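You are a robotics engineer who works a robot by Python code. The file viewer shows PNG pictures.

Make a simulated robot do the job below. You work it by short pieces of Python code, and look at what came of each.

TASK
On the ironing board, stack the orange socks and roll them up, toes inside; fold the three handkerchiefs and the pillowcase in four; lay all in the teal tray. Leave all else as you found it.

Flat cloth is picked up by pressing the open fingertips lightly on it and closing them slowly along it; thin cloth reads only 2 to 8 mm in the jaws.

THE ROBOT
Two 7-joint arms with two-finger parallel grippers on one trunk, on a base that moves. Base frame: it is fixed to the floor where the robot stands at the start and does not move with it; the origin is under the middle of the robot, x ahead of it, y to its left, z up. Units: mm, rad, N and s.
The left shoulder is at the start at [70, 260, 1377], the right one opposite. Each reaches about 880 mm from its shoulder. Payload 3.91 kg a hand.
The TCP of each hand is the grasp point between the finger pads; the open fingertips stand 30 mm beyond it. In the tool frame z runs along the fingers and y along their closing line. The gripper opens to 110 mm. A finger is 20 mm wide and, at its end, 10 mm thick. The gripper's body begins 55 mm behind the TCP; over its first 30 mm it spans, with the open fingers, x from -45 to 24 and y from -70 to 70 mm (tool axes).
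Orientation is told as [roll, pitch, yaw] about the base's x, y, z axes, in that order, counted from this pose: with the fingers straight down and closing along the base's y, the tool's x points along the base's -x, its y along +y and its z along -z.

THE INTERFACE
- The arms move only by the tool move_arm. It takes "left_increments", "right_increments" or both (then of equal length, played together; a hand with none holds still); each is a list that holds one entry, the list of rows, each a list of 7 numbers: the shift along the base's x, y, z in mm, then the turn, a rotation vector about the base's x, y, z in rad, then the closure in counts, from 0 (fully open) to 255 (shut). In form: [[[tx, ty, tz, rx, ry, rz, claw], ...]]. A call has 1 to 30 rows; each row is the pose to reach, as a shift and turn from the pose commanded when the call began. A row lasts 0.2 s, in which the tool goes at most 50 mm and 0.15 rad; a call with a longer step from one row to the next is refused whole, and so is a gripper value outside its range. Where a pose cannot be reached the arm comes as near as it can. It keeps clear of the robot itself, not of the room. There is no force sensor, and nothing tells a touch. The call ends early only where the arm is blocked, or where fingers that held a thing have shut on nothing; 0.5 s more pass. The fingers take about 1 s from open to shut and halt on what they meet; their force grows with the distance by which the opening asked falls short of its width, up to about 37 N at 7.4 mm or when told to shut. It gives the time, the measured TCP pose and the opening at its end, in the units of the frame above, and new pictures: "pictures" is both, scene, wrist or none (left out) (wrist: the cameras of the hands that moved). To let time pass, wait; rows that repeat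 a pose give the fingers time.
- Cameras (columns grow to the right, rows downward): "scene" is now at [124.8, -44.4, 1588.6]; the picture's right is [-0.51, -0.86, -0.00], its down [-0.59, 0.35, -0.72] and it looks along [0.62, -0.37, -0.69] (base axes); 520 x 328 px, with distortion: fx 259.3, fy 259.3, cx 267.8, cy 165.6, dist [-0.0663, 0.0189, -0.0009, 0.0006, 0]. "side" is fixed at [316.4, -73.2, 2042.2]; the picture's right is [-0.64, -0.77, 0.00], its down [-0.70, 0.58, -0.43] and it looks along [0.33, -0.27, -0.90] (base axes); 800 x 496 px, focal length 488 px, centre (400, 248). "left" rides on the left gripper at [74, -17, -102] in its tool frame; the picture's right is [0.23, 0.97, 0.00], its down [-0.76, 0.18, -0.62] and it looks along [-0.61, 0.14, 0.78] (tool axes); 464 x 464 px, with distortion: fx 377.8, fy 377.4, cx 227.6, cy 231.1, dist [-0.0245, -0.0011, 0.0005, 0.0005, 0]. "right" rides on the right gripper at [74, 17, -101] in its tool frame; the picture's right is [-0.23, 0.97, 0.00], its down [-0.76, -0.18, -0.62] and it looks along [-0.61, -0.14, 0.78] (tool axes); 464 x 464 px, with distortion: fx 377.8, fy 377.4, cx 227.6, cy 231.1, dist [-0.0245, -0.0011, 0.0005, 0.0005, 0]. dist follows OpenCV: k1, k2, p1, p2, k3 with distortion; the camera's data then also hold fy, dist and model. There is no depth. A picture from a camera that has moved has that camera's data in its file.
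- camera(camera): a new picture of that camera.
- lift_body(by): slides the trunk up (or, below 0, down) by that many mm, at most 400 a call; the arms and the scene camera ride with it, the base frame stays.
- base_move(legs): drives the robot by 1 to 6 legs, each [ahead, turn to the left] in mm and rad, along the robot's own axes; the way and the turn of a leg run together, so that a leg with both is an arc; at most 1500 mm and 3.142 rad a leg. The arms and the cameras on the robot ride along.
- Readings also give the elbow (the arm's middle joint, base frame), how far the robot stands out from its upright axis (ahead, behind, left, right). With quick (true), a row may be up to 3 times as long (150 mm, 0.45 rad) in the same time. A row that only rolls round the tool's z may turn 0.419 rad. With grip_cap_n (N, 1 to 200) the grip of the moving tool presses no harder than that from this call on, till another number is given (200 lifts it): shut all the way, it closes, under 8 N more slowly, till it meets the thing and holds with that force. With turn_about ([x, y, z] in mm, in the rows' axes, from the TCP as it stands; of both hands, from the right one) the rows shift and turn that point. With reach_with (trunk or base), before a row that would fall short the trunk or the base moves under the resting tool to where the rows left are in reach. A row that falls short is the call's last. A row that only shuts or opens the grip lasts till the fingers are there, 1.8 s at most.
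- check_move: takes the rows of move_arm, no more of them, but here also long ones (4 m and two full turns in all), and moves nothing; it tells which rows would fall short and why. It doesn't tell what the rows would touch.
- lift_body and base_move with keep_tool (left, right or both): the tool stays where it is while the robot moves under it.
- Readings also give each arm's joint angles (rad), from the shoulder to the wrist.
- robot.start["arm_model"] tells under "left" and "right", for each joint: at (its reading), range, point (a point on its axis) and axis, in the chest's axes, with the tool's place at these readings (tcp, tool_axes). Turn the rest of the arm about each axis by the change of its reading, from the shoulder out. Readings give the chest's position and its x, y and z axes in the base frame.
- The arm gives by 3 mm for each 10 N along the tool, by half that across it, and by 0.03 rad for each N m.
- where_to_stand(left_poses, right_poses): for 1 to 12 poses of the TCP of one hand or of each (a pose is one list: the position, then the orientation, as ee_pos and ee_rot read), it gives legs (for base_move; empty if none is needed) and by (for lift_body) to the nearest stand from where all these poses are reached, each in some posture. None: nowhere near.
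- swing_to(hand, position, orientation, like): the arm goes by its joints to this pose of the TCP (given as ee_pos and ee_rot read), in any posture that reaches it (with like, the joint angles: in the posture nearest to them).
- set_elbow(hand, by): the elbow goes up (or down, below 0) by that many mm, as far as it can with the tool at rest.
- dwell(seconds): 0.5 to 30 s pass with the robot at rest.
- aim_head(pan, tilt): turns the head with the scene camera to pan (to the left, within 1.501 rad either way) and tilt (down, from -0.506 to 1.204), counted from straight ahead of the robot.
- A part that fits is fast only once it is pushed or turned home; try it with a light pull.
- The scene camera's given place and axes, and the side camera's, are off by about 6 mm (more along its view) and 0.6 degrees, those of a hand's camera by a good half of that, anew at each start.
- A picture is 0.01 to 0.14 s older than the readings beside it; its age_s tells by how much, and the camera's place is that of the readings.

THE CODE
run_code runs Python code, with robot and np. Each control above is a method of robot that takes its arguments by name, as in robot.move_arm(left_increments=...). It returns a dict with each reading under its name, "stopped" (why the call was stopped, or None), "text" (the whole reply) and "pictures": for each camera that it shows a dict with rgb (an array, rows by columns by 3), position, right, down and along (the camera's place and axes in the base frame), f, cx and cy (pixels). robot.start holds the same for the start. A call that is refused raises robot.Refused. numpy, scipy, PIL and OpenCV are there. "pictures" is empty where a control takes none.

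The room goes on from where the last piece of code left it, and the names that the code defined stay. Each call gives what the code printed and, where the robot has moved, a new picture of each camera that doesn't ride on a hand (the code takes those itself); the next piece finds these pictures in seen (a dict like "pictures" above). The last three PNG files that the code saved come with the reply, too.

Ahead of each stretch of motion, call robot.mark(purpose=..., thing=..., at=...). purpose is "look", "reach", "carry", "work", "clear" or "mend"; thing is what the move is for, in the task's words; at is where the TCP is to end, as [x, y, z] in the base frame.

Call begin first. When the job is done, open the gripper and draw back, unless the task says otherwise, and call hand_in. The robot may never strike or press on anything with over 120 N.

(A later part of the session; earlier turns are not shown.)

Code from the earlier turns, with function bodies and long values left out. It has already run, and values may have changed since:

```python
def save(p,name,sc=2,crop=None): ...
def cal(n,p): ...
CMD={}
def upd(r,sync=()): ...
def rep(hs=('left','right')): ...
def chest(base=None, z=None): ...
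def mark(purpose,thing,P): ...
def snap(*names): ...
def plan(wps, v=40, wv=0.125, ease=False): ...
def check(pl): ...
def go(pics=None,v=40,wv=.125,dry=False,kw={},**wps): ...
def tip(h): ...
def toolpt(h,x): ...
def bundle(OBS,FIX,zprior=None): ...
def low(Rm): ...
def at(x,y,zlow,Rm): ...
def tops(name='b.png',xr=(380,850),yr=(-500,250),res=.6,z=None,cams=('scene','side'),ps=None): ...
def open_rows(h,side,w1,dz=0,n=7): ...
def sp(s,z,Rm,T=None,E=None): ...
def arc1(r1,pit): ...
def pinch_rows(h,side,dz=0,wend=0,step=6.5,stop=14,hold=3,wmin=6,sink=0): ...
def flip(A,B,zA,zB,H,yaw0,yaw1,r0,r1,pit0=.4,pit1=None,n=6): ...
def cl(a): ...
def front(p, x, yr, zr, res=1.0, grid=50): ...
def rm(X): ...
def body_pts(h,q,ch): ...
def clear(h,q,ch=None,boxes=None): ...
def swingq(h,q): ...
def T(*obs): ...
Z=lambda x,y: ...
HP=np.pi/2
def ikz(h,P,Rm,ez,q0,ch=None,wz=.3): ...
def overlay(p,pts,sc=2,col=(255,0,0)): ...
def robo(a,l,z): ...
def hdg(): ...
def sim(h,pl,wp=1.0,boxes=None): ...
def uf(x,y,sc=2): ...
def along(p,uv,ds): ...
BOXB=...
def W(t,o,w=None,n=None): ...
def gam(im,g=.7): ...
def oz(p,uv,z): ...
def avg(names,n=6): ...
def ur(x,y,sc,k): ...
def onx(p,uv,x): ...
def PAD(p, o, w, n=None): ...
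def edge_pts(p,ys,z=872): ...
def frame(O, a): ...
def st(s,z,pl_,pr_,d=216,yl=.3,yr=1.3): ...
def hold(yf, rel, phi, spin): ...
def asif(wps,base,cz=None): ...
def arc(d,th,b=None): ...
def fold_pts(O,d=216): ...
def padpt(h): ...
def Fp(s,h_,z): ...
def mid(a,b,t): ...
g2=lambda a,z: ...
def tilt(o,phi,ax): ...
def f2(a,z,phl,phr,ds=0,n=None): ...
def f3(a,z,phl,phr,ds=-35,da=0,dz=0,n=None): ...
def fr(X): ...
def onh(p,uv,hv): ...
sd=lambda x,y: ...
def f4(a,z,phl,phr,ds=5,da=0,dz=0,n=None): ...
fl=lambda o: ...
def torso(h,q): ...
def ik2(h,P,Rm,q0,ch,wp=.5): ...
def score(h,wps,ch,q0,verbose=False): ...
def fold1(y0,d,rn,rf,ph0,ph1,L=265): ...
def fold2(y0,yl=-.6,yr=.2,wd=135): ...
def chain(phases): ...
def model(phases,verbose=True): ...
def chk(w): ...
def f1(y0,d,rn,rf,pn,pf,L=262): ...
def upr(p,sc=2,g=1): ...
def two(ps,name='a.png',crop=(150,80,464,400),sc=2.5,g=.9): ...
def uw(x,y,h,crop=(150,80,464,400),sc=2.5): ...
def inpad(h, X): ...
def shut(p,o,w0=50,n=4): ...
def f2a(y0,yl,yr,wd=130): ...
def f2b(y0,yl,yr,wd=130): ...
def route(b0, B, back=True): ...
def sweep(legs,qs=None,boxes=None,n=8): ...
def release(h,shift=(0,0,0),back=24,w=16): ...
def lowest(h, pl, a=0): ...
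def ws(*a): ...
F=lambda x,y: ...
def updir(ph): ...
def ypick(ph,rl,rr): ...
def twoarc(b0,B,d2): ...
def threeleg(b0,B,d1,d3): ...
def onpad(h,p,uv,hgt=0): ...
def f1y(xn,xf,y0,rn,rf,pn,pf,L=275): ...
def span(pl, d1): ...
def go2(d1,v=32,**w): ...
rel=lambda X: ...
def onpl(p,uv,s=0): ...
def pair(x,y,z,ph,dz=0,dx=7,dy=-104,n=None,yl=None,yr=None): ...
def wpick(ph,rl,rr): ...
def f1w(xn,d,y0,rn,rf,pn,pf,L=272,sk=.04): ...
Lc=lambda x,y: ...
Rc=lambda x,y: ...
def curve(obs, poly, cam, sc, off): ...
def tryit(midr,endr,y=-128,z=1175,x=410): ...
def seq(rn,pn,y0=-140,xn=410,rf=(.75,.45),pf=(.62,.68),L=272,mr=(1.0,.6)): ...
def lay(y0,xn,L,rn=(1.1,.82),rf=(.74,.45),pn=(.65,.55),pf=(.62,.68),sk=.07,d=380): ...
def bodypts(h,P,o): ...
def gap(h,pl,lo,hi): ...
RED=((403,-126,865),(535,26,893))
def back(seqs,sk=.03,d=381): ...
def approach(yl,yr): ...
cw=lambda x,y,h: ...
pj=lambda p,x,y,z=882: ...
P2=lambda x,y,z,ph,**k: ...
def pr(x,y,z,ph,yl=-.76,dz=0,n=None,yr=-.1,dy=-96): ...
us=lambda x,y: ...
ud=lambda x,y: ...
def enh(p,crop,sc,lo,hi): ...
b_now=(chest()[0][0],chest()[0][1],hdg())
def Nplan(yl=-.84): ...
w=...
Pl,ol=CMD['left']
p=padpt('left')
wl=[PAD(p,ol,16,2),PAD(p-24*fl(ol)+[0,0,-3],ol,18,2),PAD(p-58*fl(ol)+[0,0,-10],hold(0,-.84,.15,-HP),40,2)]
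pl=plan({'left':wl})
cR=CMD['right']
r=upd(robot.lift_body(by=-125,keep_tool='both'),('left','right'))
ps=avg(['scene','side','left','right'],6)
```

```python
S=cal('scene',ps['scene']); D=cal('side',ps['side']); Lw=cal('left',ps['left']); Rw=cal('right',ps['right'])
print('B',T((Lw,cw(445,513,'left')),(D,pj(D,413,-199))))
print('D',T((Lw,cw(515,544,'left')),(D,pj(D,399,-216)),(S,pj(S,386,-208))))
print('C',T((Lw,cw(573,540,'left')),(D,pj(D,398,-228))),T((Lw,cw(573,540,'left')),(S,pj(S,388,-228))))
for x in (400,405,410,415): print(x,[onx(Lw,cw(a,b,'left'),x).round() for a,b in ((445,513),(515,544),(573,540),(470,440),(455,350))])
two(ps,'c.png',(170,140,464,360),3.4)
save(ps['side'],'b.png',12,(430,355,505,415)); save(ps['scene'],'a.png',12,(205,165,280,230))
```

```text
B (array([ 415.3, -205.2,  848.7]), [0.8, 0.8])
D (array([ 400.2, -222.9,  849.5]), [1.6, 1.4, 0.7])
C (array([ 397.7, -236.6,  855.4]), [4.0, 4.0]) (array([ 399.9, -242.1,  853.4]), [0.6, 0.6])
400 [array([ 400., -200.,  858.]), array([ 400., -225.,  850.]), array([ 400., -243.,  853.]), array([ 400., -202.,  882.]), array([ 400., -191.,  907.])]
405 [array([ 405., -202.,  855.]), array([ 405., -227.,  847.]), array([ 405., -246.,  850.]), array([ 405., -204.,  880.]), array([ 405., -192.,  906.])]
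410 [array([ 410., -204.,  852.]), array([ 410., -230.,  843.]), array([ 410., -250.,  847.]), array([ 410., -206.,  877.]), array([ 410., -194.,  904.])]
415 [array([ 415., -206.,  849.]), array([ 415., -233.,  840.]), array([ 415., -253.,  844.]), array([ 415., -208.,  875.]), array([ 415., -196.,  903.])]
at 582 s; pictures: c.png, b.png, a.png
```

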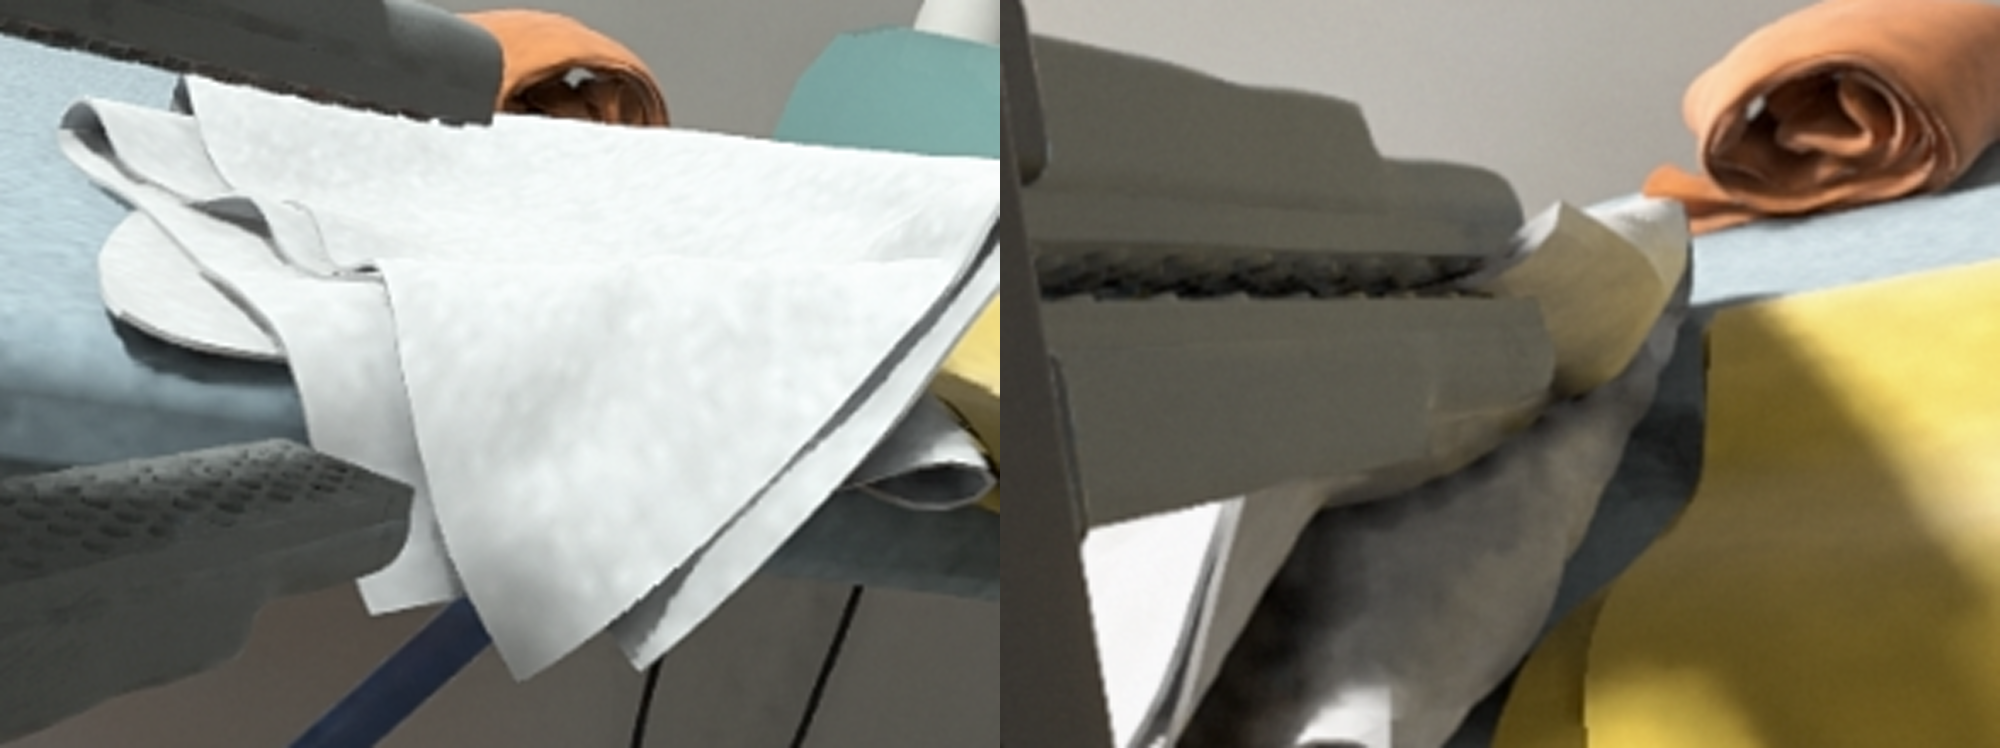

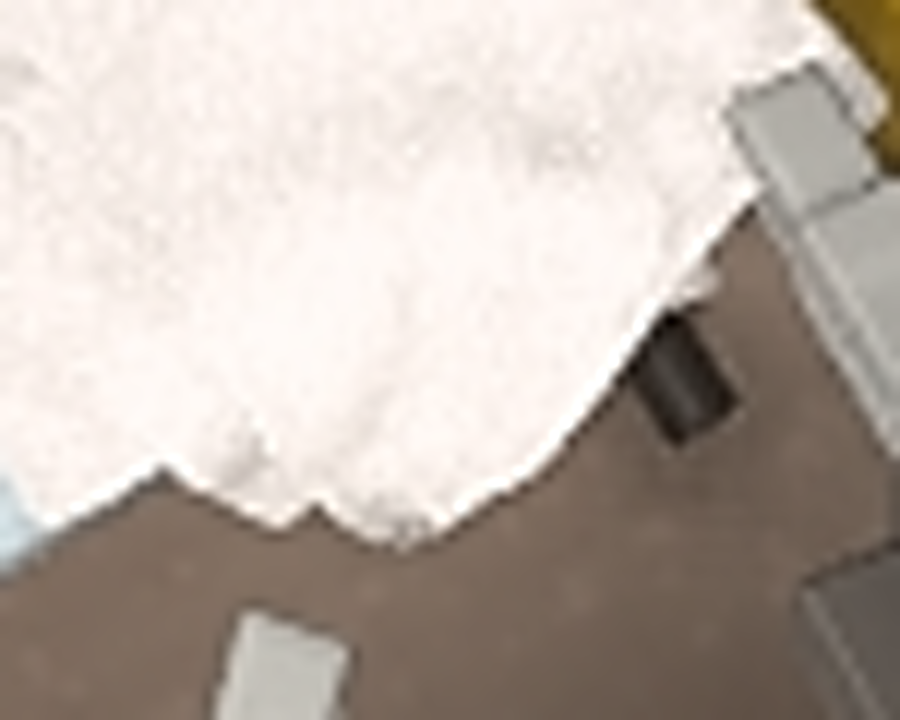

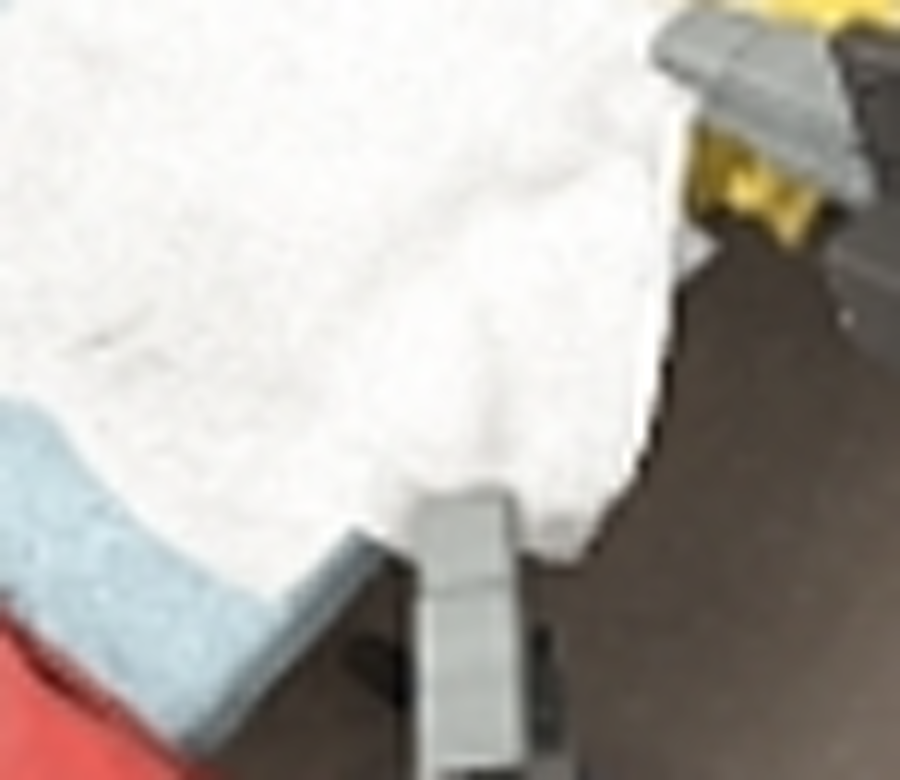

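```python
yl=-.82; oT=hold(0,yl,-.5,-HP)
wl=[PAD((374,-184,858),hold(0,yl,-.2,-HP),62),PAD((382,-198,826),oT,70),PAD((423,-236,833),oT,70)]
w2=[PAD((421,-235,858),hold(0,yl,-.4,-HP),50),PAD((417,-233,884),hold(0,yl,-.05,-HP),14),W((432,-210,915),hold(0,-.9,.4,-HP)),W((450,-188,899),hold(0,-.95,.8,-HP))]
pl=plan({'left':wl+w2},30); print(len(pl['left']),check(pl)); print(gap('left',pl,*RED)); print(gap('left',pl,(430,-600,853),(800,100,881)))
sim('left',pl,boxes={**BOXB,'red':RED,'blue':((400,50,870),(580,230,895))})
```

```text
20 left hand would fall short: row 6, 7, 8 (row 6: the arm would meet the robot's body; short by 3.0 mm and 0.035 rad; another posture of the arm reaches the last pose; with reach_with the robot looks for a place from which the rows are in reach)
[48, 54, 56, 56, 60, 62, 45, 30, 19, 18, 18, 17, 13, 5, 5, 3, 1, 0, 0, 0]
[76, 79, 79, 78, 80, 80, 63, 41, 32, 32, 34, 36, 35, 33, 32, 30, 28, 25, 22, 17]
left model end q [-0.01  0.19 -0.74  2.06  0.7  -0.79  2.14] err 0.0 clear {'board': -6, 'iron': 234, 'rail': 412, 'wall': 383, 'coat': 250, 'side': 665, 'plug': 569, 'red': -1, 'blue': 4} elbow [360. 278. 912.]
at 582 s; pictures: scene, side
```

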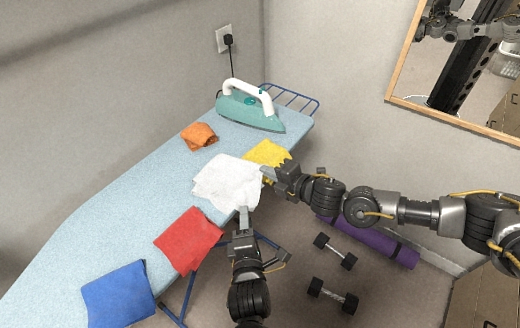

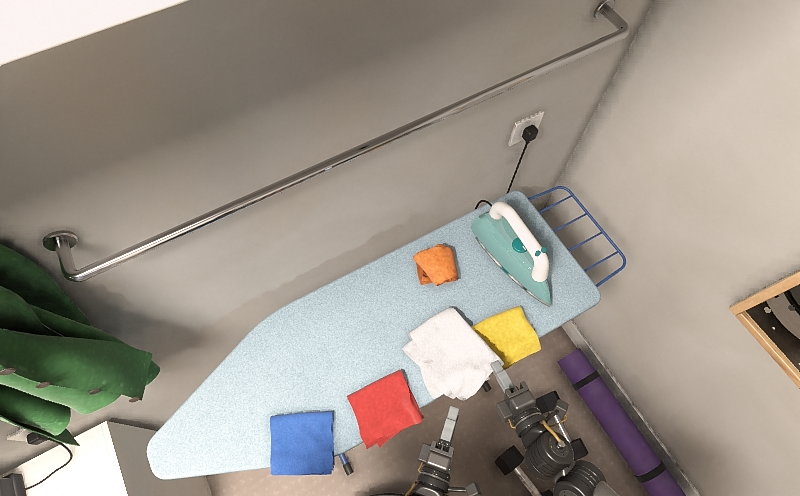

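```python
for yl,ph in ((-.86,-.45),(-.9,-.5),(-.82,-.4)):
    oT=hold(0,yl,ph,-HP)
    wl=[PAD((378,-186,858),hold(0,yl,-.2,-HP),62),PAD((388,-200,828),oT,70),PAD((423,-237,833),oT,70)]
    w2=[PAD((421,-236,858),hold(0,yl,ph*.8,-HP),50),PAD((417,-234,884),hold(0,yl,-.05,-HP),14),W((424,-222,908),hold(-.86,0,.4,-HP)),W((438,-203,915),hold(-.9,0,.7,-HP)),W((450,-189,899),hold(-.95,0,.82,-HP))]
    pl=plan({'left':wl+w2},30); print(yl,ph,len(pl['left']),check(pl)[:150]); print(gap('left',pl,*RED))
```

```text
-0.86 -0.45 20 left hand would fall short: row 17, 18, 19, 20 (row 17: the arm would meet the robot's body; short by 5.0 mm and 0.052 rad; another posture of the arm
[46, 48, 48, 48, 51, 37, 26, 17, 16, 16, 15, 12, 9, 7, 11, 10, 13, 23, 24, 20]
-0.9 -0.5 21 left hand would fall short: row 19, 20, 21 (row 19: the arm would meet the robot's body; short by 9.0 mm and 0.105 rad; another posture of the arm rea
[44, 46, 45, 44, 47, 48, 35, 25, 16, 14, 14, 13, 10, 7, 6, 11, 10, 13, 23, 24, 20]
-0.82 -0.4 20 left hand would fall short: row 17, 18, 19, 20 (row 17: the arm would meet the robot's body; short by 4.0 mm and 0.052 rad; another posture of the arm
[47, 51, 52, 52, 53, 39, 28, 20, 19, 18, 18, 15, 11, 8, 11, 10, 13, 23, 24, 20]
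at 582 s; pictures: scene, side
```

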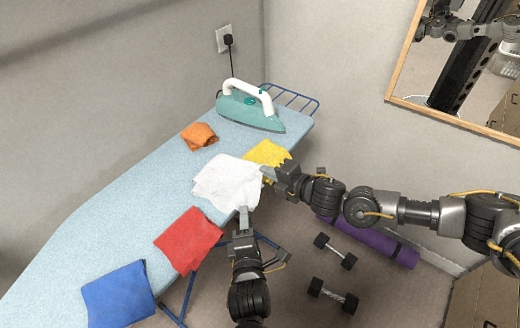

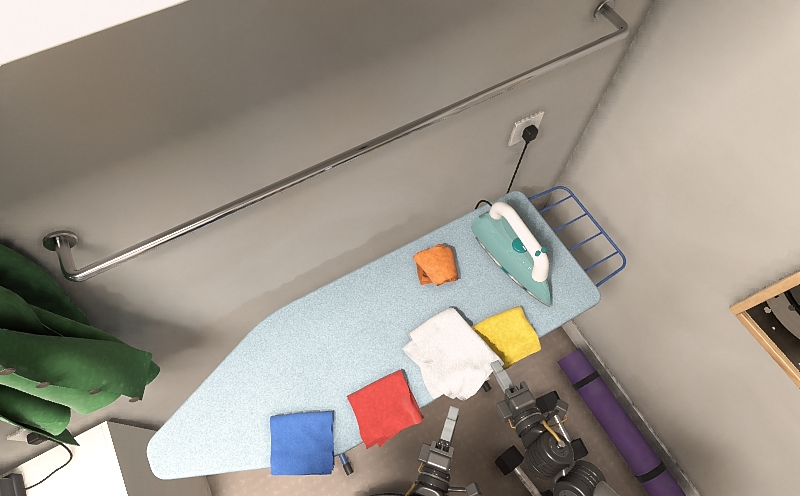

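```python
yl,ph=-.86,-.45; oT=hold(0,yl,ph,-HP)
wl=[PAD((378,-186,858),hold(0,yl,-.2,-HP),62),PAD((388,-200,828),oT,70),PAD((423,-237,833),oT,70)]
for y1,p1 in ((-.95,.68),(-1.1,.72),(-1.2,.75),(-1.1,.82)):
    w2=[PAD((421,-236,858),hold(0,yl,ph*.8,-HP),50),PAD((417,-234,884),hold(0,yl,-.05,-HP),14),W((422,-224,910),hold(-.88,0,.4,-HP)),W((438,-203,918),hold((y1-.9)/2,0,p1-.08,-HP)),W((450,-189,900),hold(y1,0,p1,-HP))]
    pl=plan({'left':wl+w2},30); print(y1,p1,len(pl['left']),check(pl)[:150]); print(gap('left',pl,*RED)[-8:])
mark('mend','pillowcase',wl[-1][0])
go(v=30,left=wl)
ps=avg(['left','right'],3); two(ps,'c.png',(100,60,464,400),2.4)
```

```text
-0.95 0.68 18 every row is in reach
[15, 13, 9, 8, 13, 6, 15, 6]
-1.1 0.72 20 every row is in reach
[9, 7, 13, 6, 10, 19, 18, 10]
-1.2 0.75 20 every row is in reach
[9, 7, 13, 5, 12, 22, 21, 13]
-1.1 0.82 20 left hand would fall short: row 17, 18, 19, 20 (row 17: the arm would meet the robot's body; short by 4.0 mm and 0.035 rad; another posture of the arm
[9, 7, 13, 7, 18, 30, 29, 21]
left pos [ 389.9 -213.3  855.8] err [-0.2  1.  -0.2] rot err [-0.001 -0.005  0.001] w 70.3 q [ 0.11 -0.09 -0.97  1.1   1.12  0.42  1.55] elbow [292. 182. 915.]
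t 584.0 stopped None chest z 1285.6
at 584 s; pictures: scene, side, c.png
```

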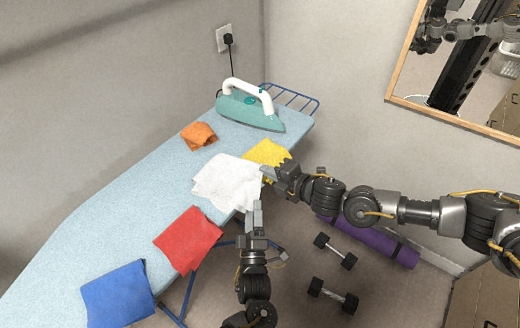

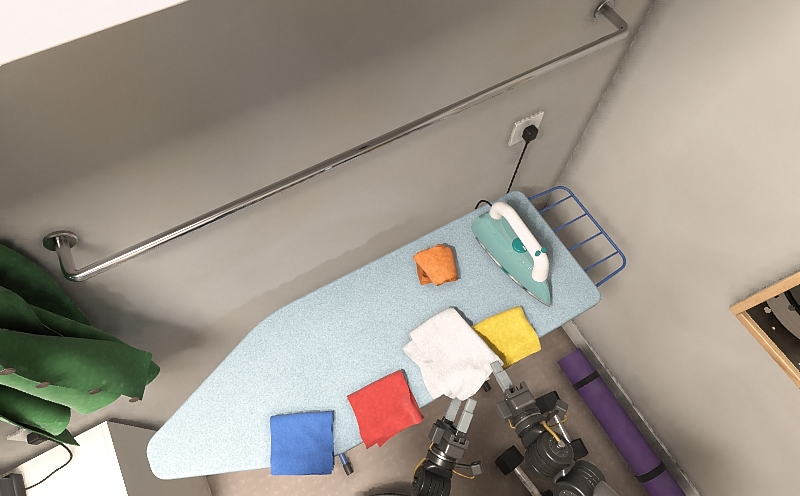

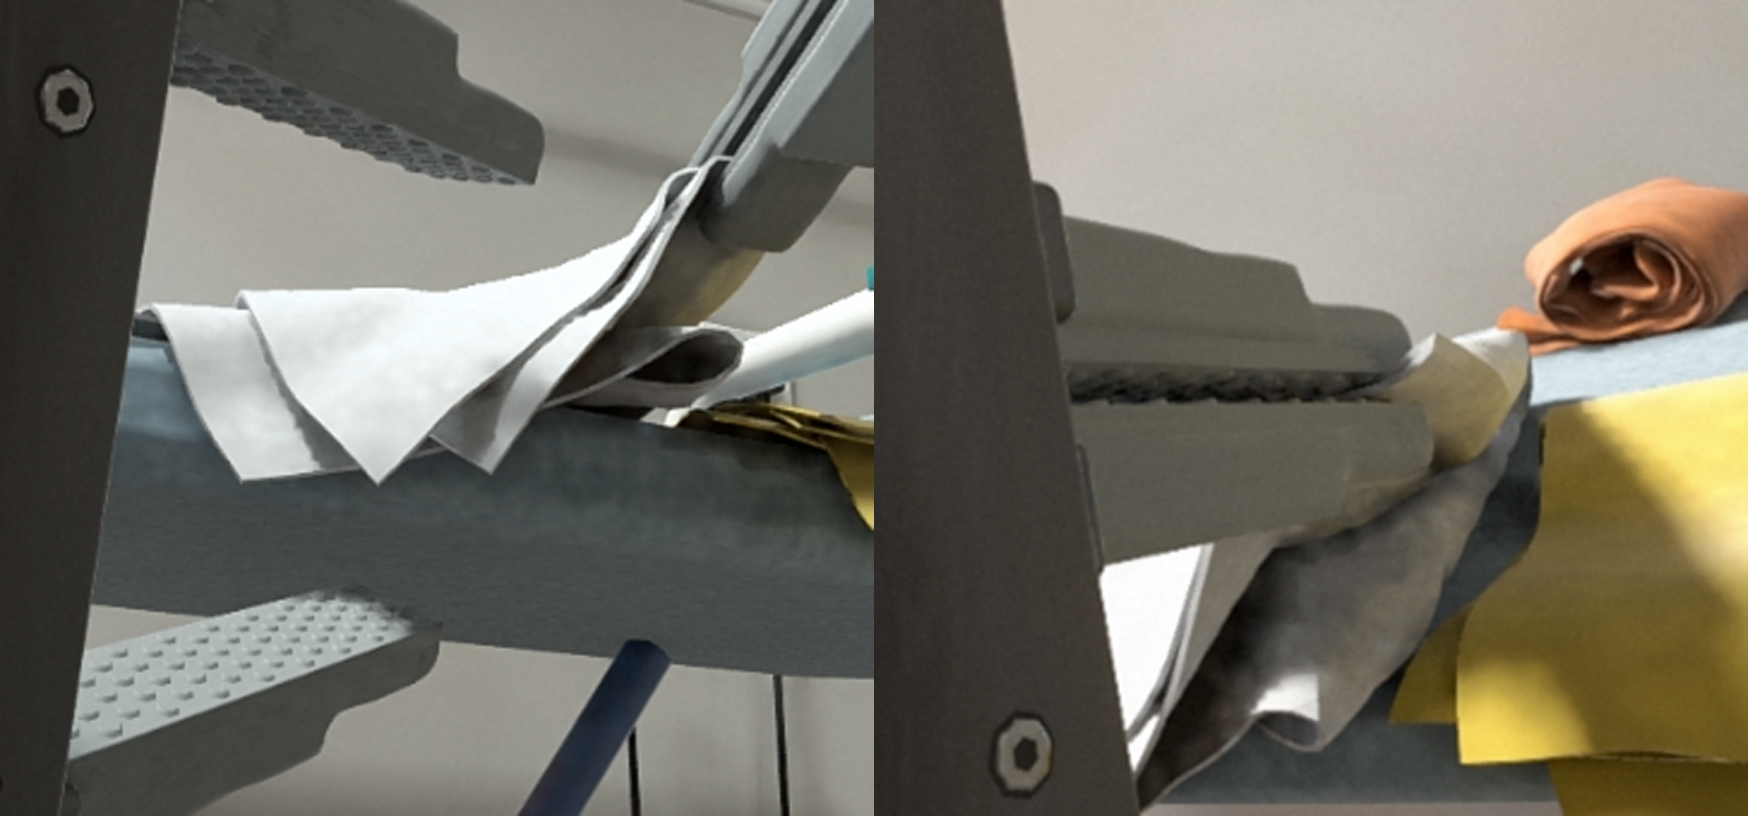

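```python
wl=[PAD((422,-239,857),hold(0,yl,-.4,-HP),56,3),PAD((418,-238,884),hold(0,yl,-.05,-HP),22,4)]
go(v=30,left=wl)
ps=avg(['left','side'],3); ps['right']=snap('right')['right']; two(ps,'c.png',(100,60,464,400),2.4)
tops('b.png',(340,640),(-380,-100),.35,cams=('side',),ps=ps)
```

```text
left pos [ 397.2 -214.6  893.9] err [-0.7  0.7 -0.1] rot err [ 0.001 -0.005  0.001] w 22.6 q [ 0.07 -0.03 -0.96  1.53  1.06 -0.01  1.53] elbow [300. 207. 910.]
t 585.8 stopped None chest z 1285.6
at 586 s; pictures: scene, side, c.png, b.png
```

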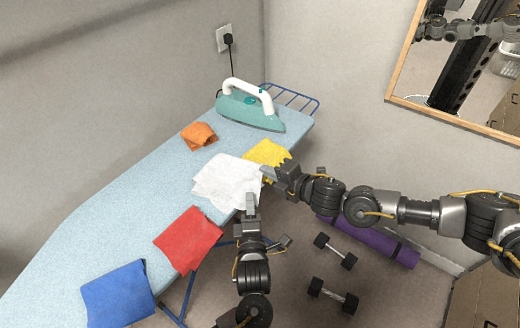

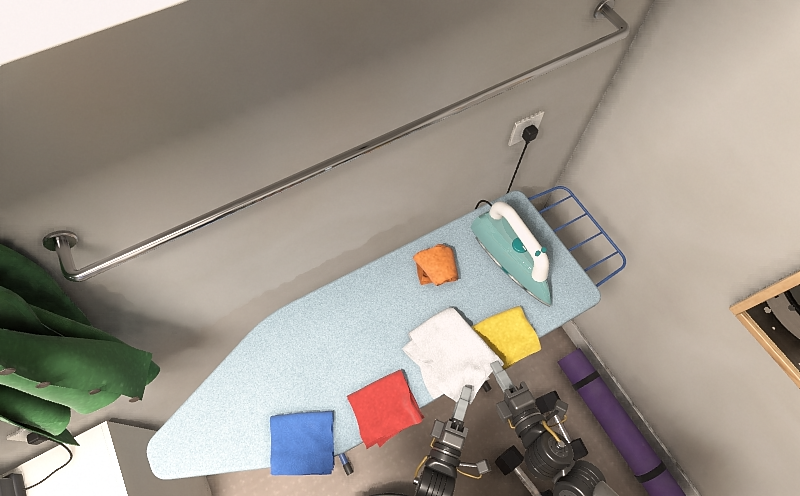

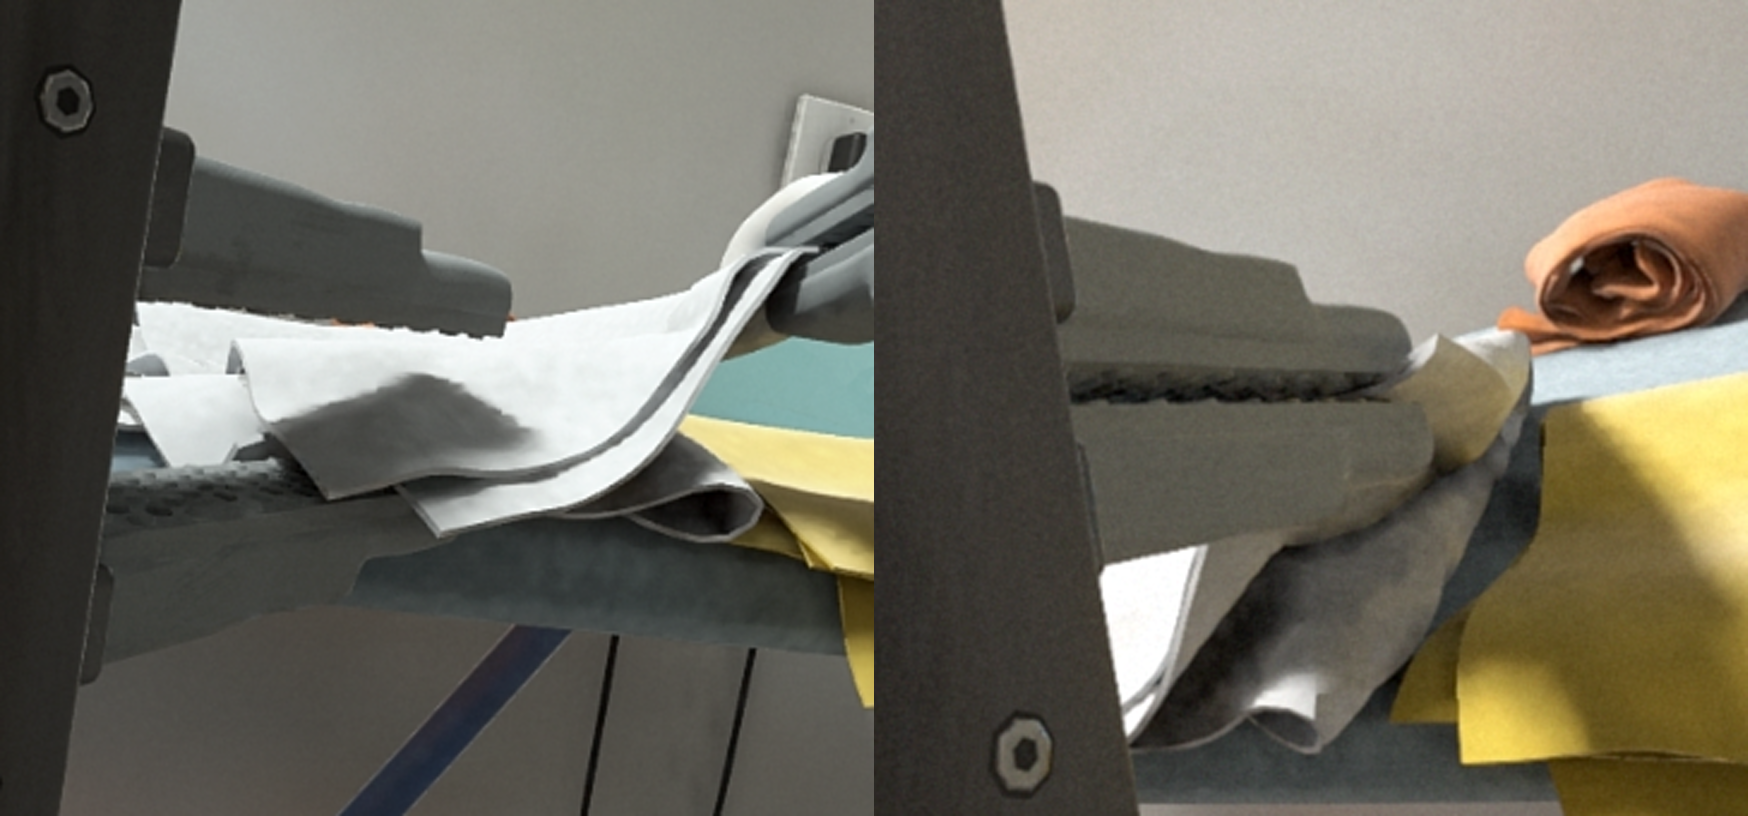

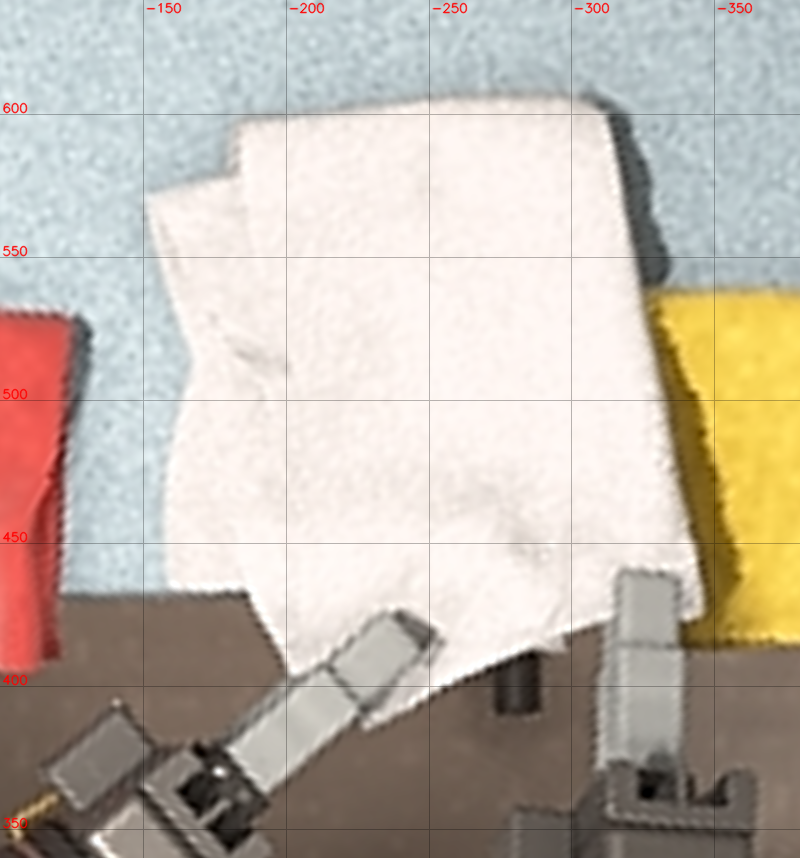

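```python
o0=hold(0,yl,-.05,-HP)
wl=[PAD((418,-238,885),o0,12,1),PAD((418,-238,885),o0,0,2),PAD((418,-238,885),o0,0,1)]
go(left=wl)
wl=[W((421,-227,908),hold(-.88,0,.4,-HP)),W((435,-208,917),hold(-1.0,0,.64,-HP)),W((445,-197,901),hold(-1.1,0,.72,-HP),None,2)]
wr=[W((432,-305,930),hold(0,-.1,.3,-HP)),W((433,-288,925),hold(0,-.1,.27,-HP)),W((431,-277,906),hold(0,-.1,.22,-HP))]
pl=plan({'left':wl,'right':wr},20); t=check(pl); print(t,gap('left',pl,*RED))
if t=='every row is in reach':
    mark('mend','pillowcase',wl[-1][0]); go(v=20,left=wl,right=wr)
ps=avg(['scene','side','left','right'],4)
tops('b.png',(360,660),(-380,-100),.4,ps=ps)
two(ps,'c.png',(100,60,464,400),2.4)
```

```text
left pos [ 398.4 -214.6  884.2] err [-0.   0.6 -0.8] rot err [ 0.001 -0.005  0.001] w 3.0 q [ 0.06 -0.04 -0.95  1.49  1.05  0.01  1.56] elbow [299. 207. 910.]
t 586.9 stopped None chest z 1285.6
every row is in reach [16, 12, 9, 12, 8, 9, 18, 18, 11]
left pos [ 434.5 -175.9  920.5] err [-0.3  1.  -0.3] rot err [-0.    -0.002  0.001] w 3.0 q [ 0.1  -0.11 -0.61  2.07  1.19 -1.17  0.71] elbow [293. 179. 916.]
right pos [ 402.2 -273.1  911.6] err [ 0.3  0.9 -0.9] rot err [0.001 0.001 0.001] w 2.6 q [ 0.84  0.42 -1.65  1.62  0.37 -0.32 -0.67] elbow [ -67. -326. 1044.]
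t 589.3 stopped None chest z 1285.9
at 589 s; pictures: scene, side, b.png, c.png
```

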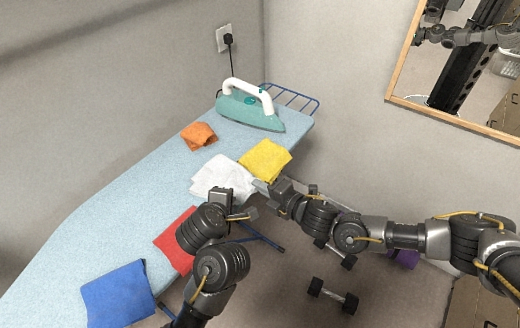

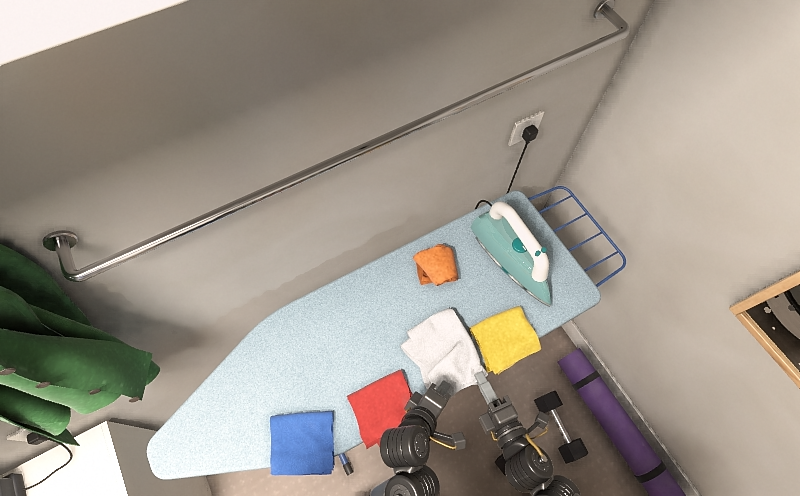

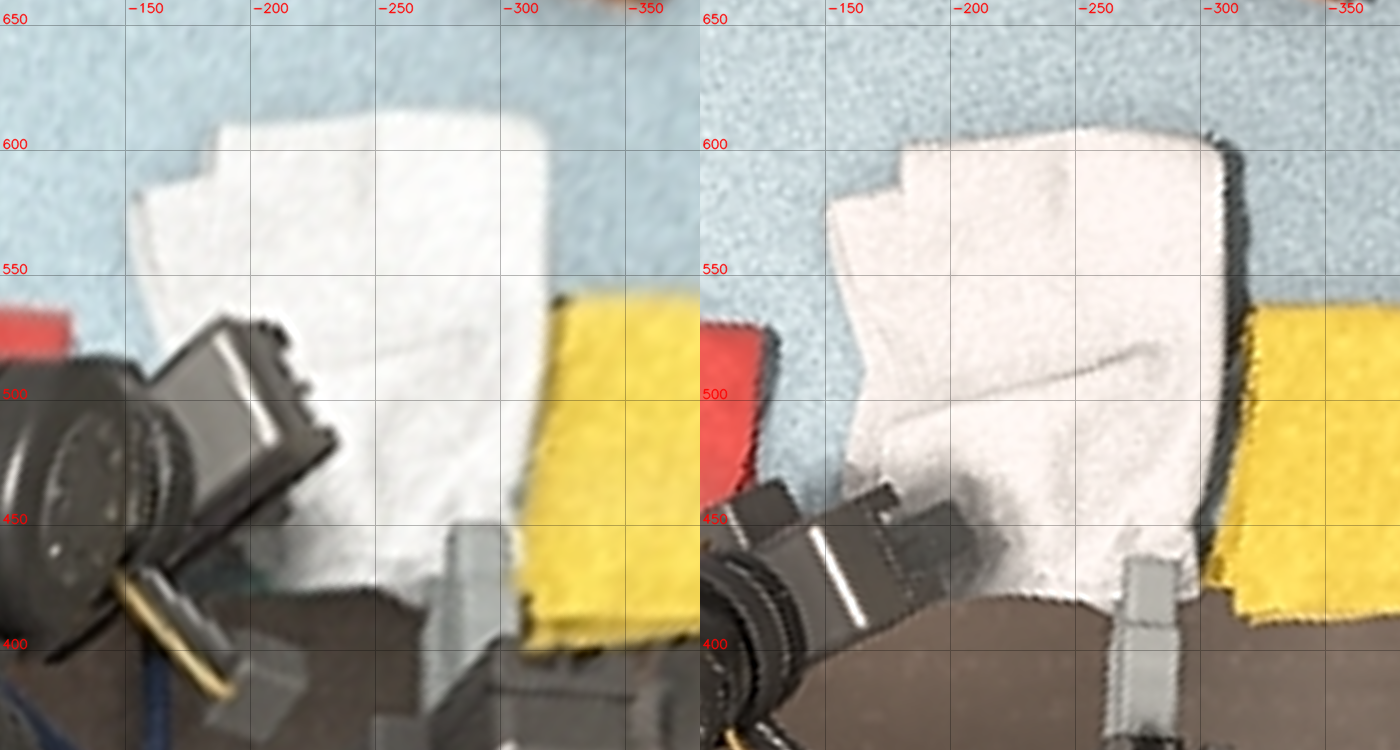

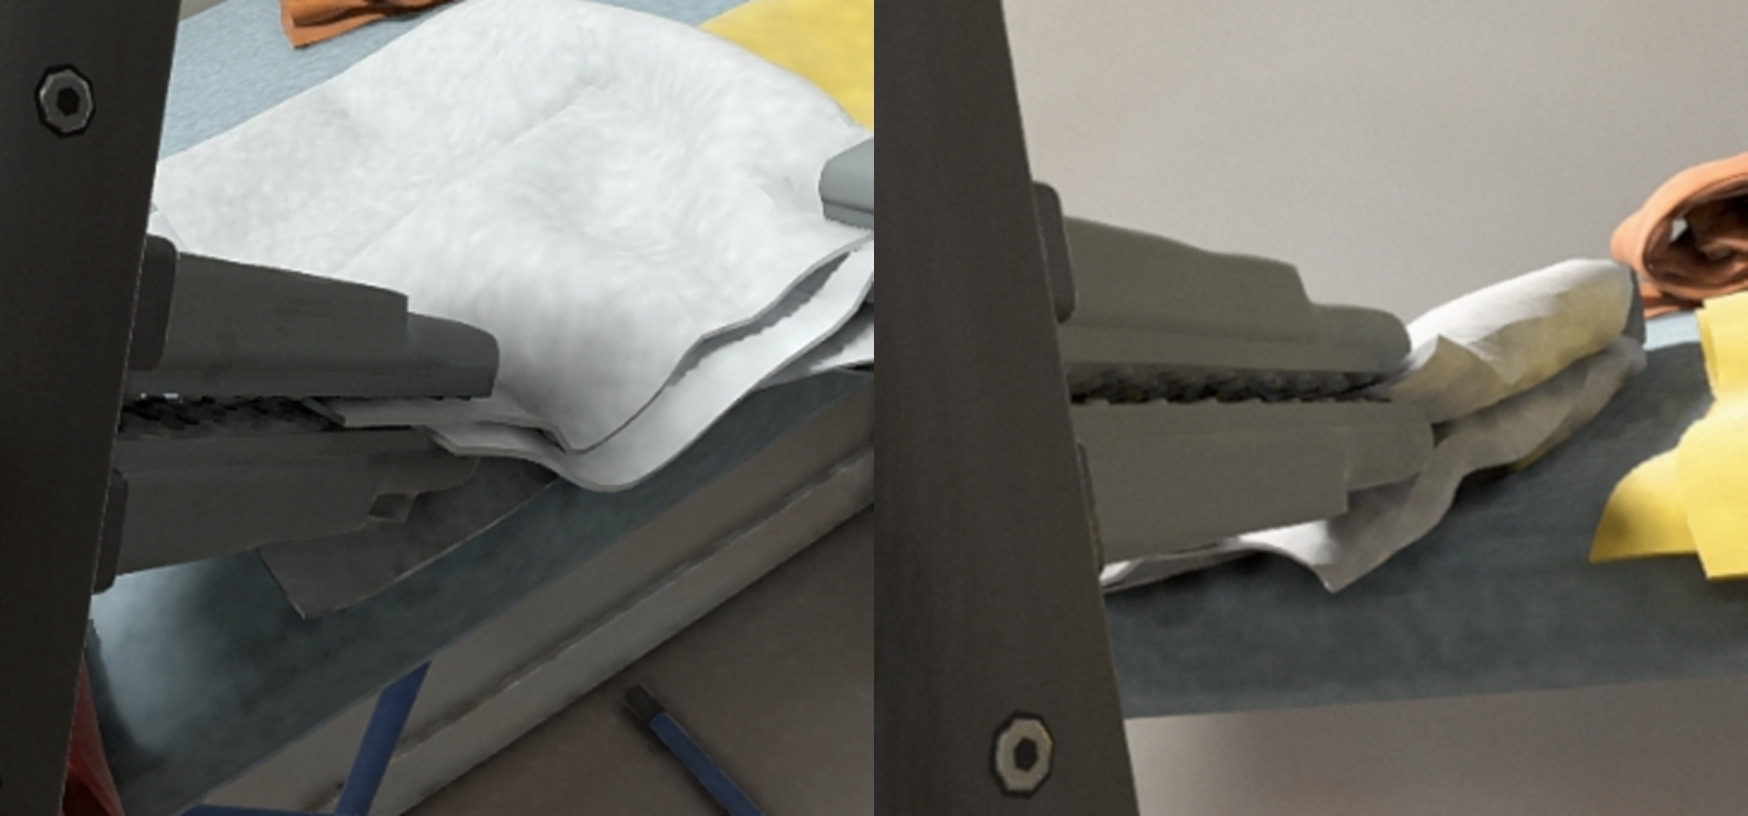

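```python
Lw=cal('left',ps['left']); Rw=cal('right',ps['right'])
cw2=lambda x,y,h:uw(x,y,h,(100,60,464,400),2.4)
print('A edge',[oz(Lw,cw2(a,b,'left'),881).round() for a,b in ((303,618),(262,548),(450,560),(550,485),(760,385),(865,365))])
print('lower crease corner',[onx(Rw,cw2(1333,592,'right'),x).round() for x in (408,413,418)])
b_now=(chest()[0][0],chest()[0][1],hdg())
for cz in (1286,1350,1411):
  for y1,p1 in ((-1.1,.88),(-1.25,.88),(-.95,.9)):
    o=hold(y1,0,p1,-HP)
    w={'left':[CMD['left']+(None,),W((455,-196,905),mid(CMD['left'][1],o,.7)),W((466,-195,898),o),W((466,-195,885),o),W((442,-195,885),o),W((425,-170,900),o)],'right':[CMD['right']+(None,)]*6}
    print(cz,y1,p1,chk(chain([(b_now,cz,w)]))[:110], gap('left',plan({'left':w['left']},8),*RED)[-9:])
```

```text
A edge [array([ 436., -160.,  881.]), array([ 454., -160.,  881.]), array([ 431., -186.,  881.]), array([ 434., -208.,  881.]), array([ 429., -250.,  881.]), array([ 421., -265.,  881.])]
lower crease corner [array([ 408., -272.,  883.]), array([ 413., -270.,  881.]), array([ 418., -267.,  880.])]
1286 -1.1 0.88 left hand would fall short: row 2, 3, 4, 5, 6 (row 2: the arm would meet the robot's body; short by 9.0 mm and [12, 12, 12, 12, 13, 15, 19, 23, 27]
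1286 -1.25 0.88 every row is in reach [12, 12, 12, 12, 13, 15, 19, 23, 27]
1286 -0.95 0.9 left hand would fall short: row 2, 3, 4, 5, 6 (row 2: the arm would meet the robot's body; short by 9.0 mm and [15, 15, 15, 15, 15, 18, 21, 25, 30]
1350 -1.1 0.88 every row is in reach [12, 12, 12, 12, 13, 15, 19, 23, 27]
1350 -1.25 0.88 every row is in reach [12, 12, 12, 12, 13, 15, 19, 23, 27]
1350 -0.95 0.9 every row is in reach [15, 15, 15, 15, 15, 18, 21, 25, 30]
1411 -1.1 0.88 every row is in reach [12, 12, 12, 12, 13, 15, 19, 23, 27]
1411 -1.25 0.88 every row is in reach [12, 12, 12, 12, 13, 15, 19, 23, 27]
1411 -0.95 0.9 every row is in reach [15, 15, 15, 15, 15, 18, 21, 25, 30]
at 589 s; pictures: scene, side
```

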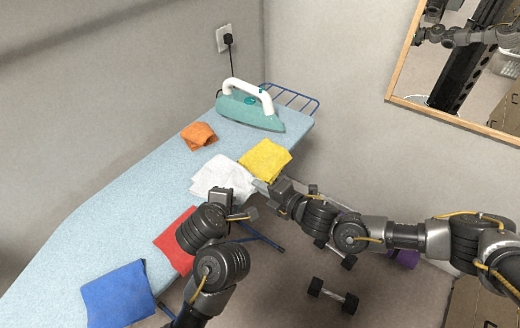

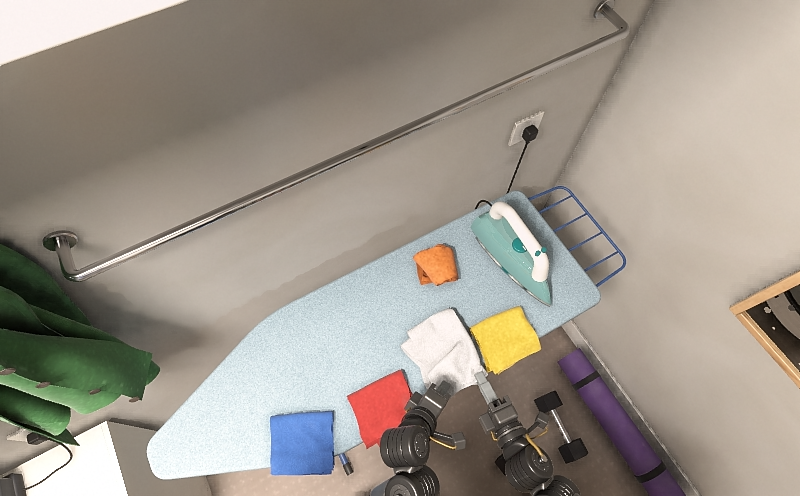

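```python
o=hold(-1.25,0,.88,-HP)
wl=[W((456,-196,906),mid(CMD['left'][1],o,.7),None,2),W((466,-196,898),o,None,1),W((466,-196,885.5),o,None,2)]
pl=plan({'left':wl}); print(check(pl),gap('left',pl,*RED))
mark('mend','pillowcase',wl[-1][0]); go(left=wl)
ps=avg(['left','right','side'],3); two(ps,'c.png',(100,60,464,400),2.4)
tops('b.png',(340,640),(-380,-100),.35,cams=('side',),ps=ps)
```

```text
every row is in reach [22, 28, 25, 19, 13]
left pos [ 459.6 -176.6  912.3] err [-0.3  1.3  3.7] rot err [-0.01  -0.006 -0.002] w 3.0 q [ 0.19 -0.06 -0.5   2.02  1.1  -1.45  0.65] elbow [332. 164. 921.]
t 591.6 stopped None chest z 1286.3
at 592 s; pictures: scene, side, c.png, b.png
```

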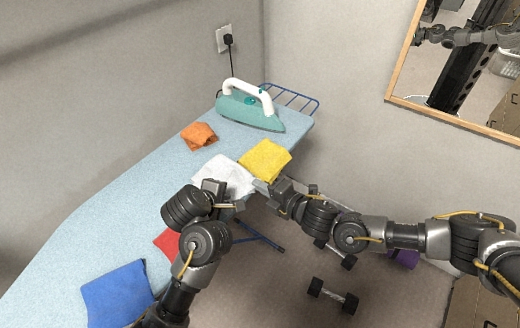

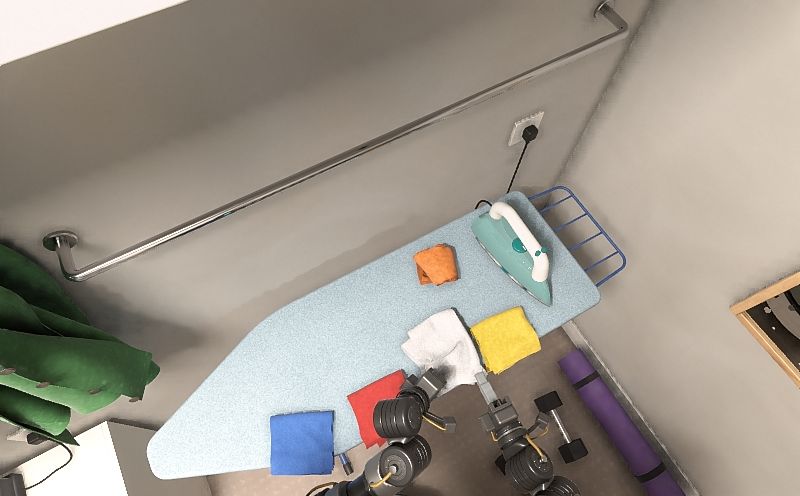

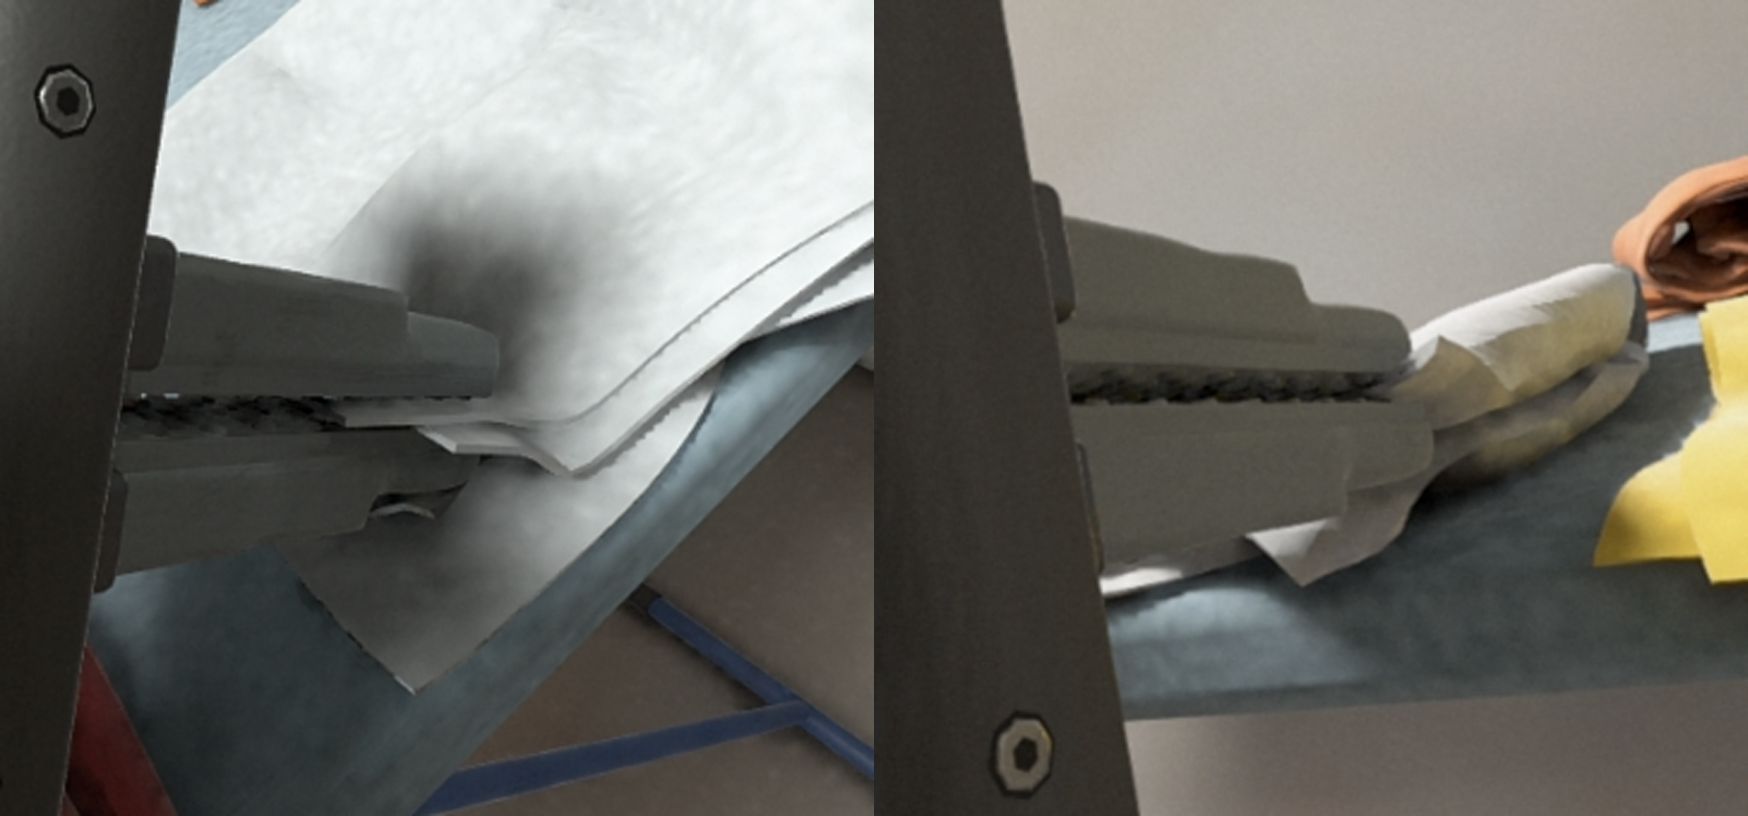

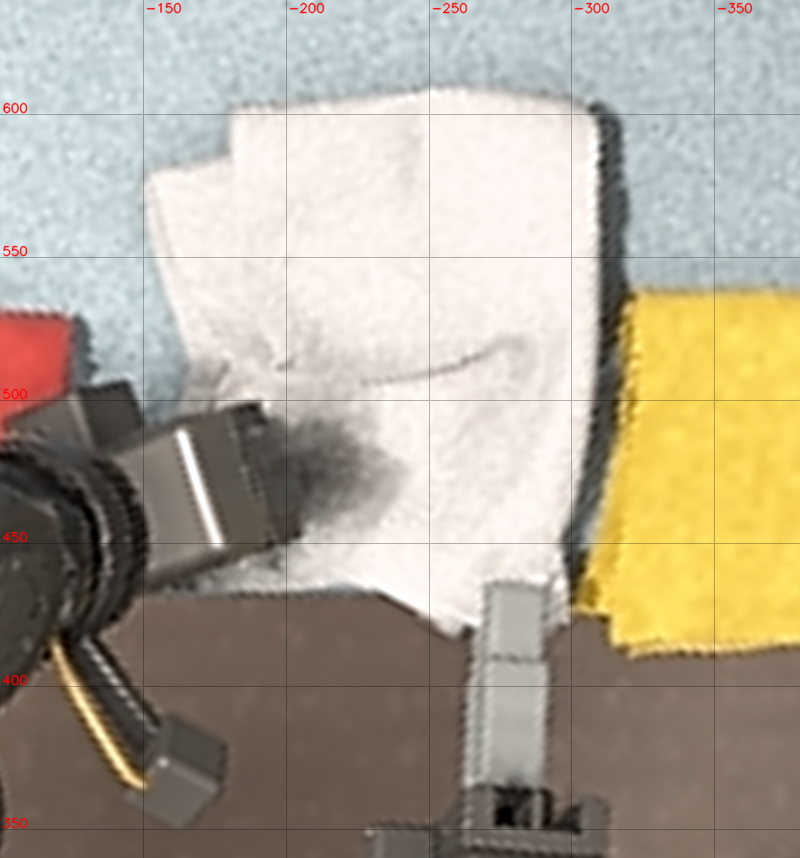

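```python
wl=[W((463,-196,887.2),o,None,1),W((440,-196,887.2),o,None,5)]
wr=[W((430,-277,906),CMD['right'][1]),W((421,-273,905),CMD['right'][1])]
go(left=wl,right=wr)
ps=avg(['left','right','side'],3); two(ps,'c.png',(100,60,464,400),2.4)
tops('b.png',(340,640),(-380,-100),.35,cams=('side',),ps=ps)
```

```text
left pos [ 436.4 -176.9  912.3] err [2.5 0.9 2. ] rot err [-0.009 -0.008  0.003] w 3.0 q [ 0.26  0.1  -0.78  2.03  1.22 -1.47  0.87] elbow [387. 175. 926.]
right pos [ 392.1 -269.4  911. ] err [ 0.3  0.6 -0.5] rot err [ 0.001  0.001 -0.001] w 2.6 q [ 0.83  0.44 -1.66  1.65  0.38 -0.32 -0.68] elbow [ -76. -327. 1043.]
t 593.2 stopped None chest z 1286.2
at 593 s; pictures: scene, side, c.png, b.png
```

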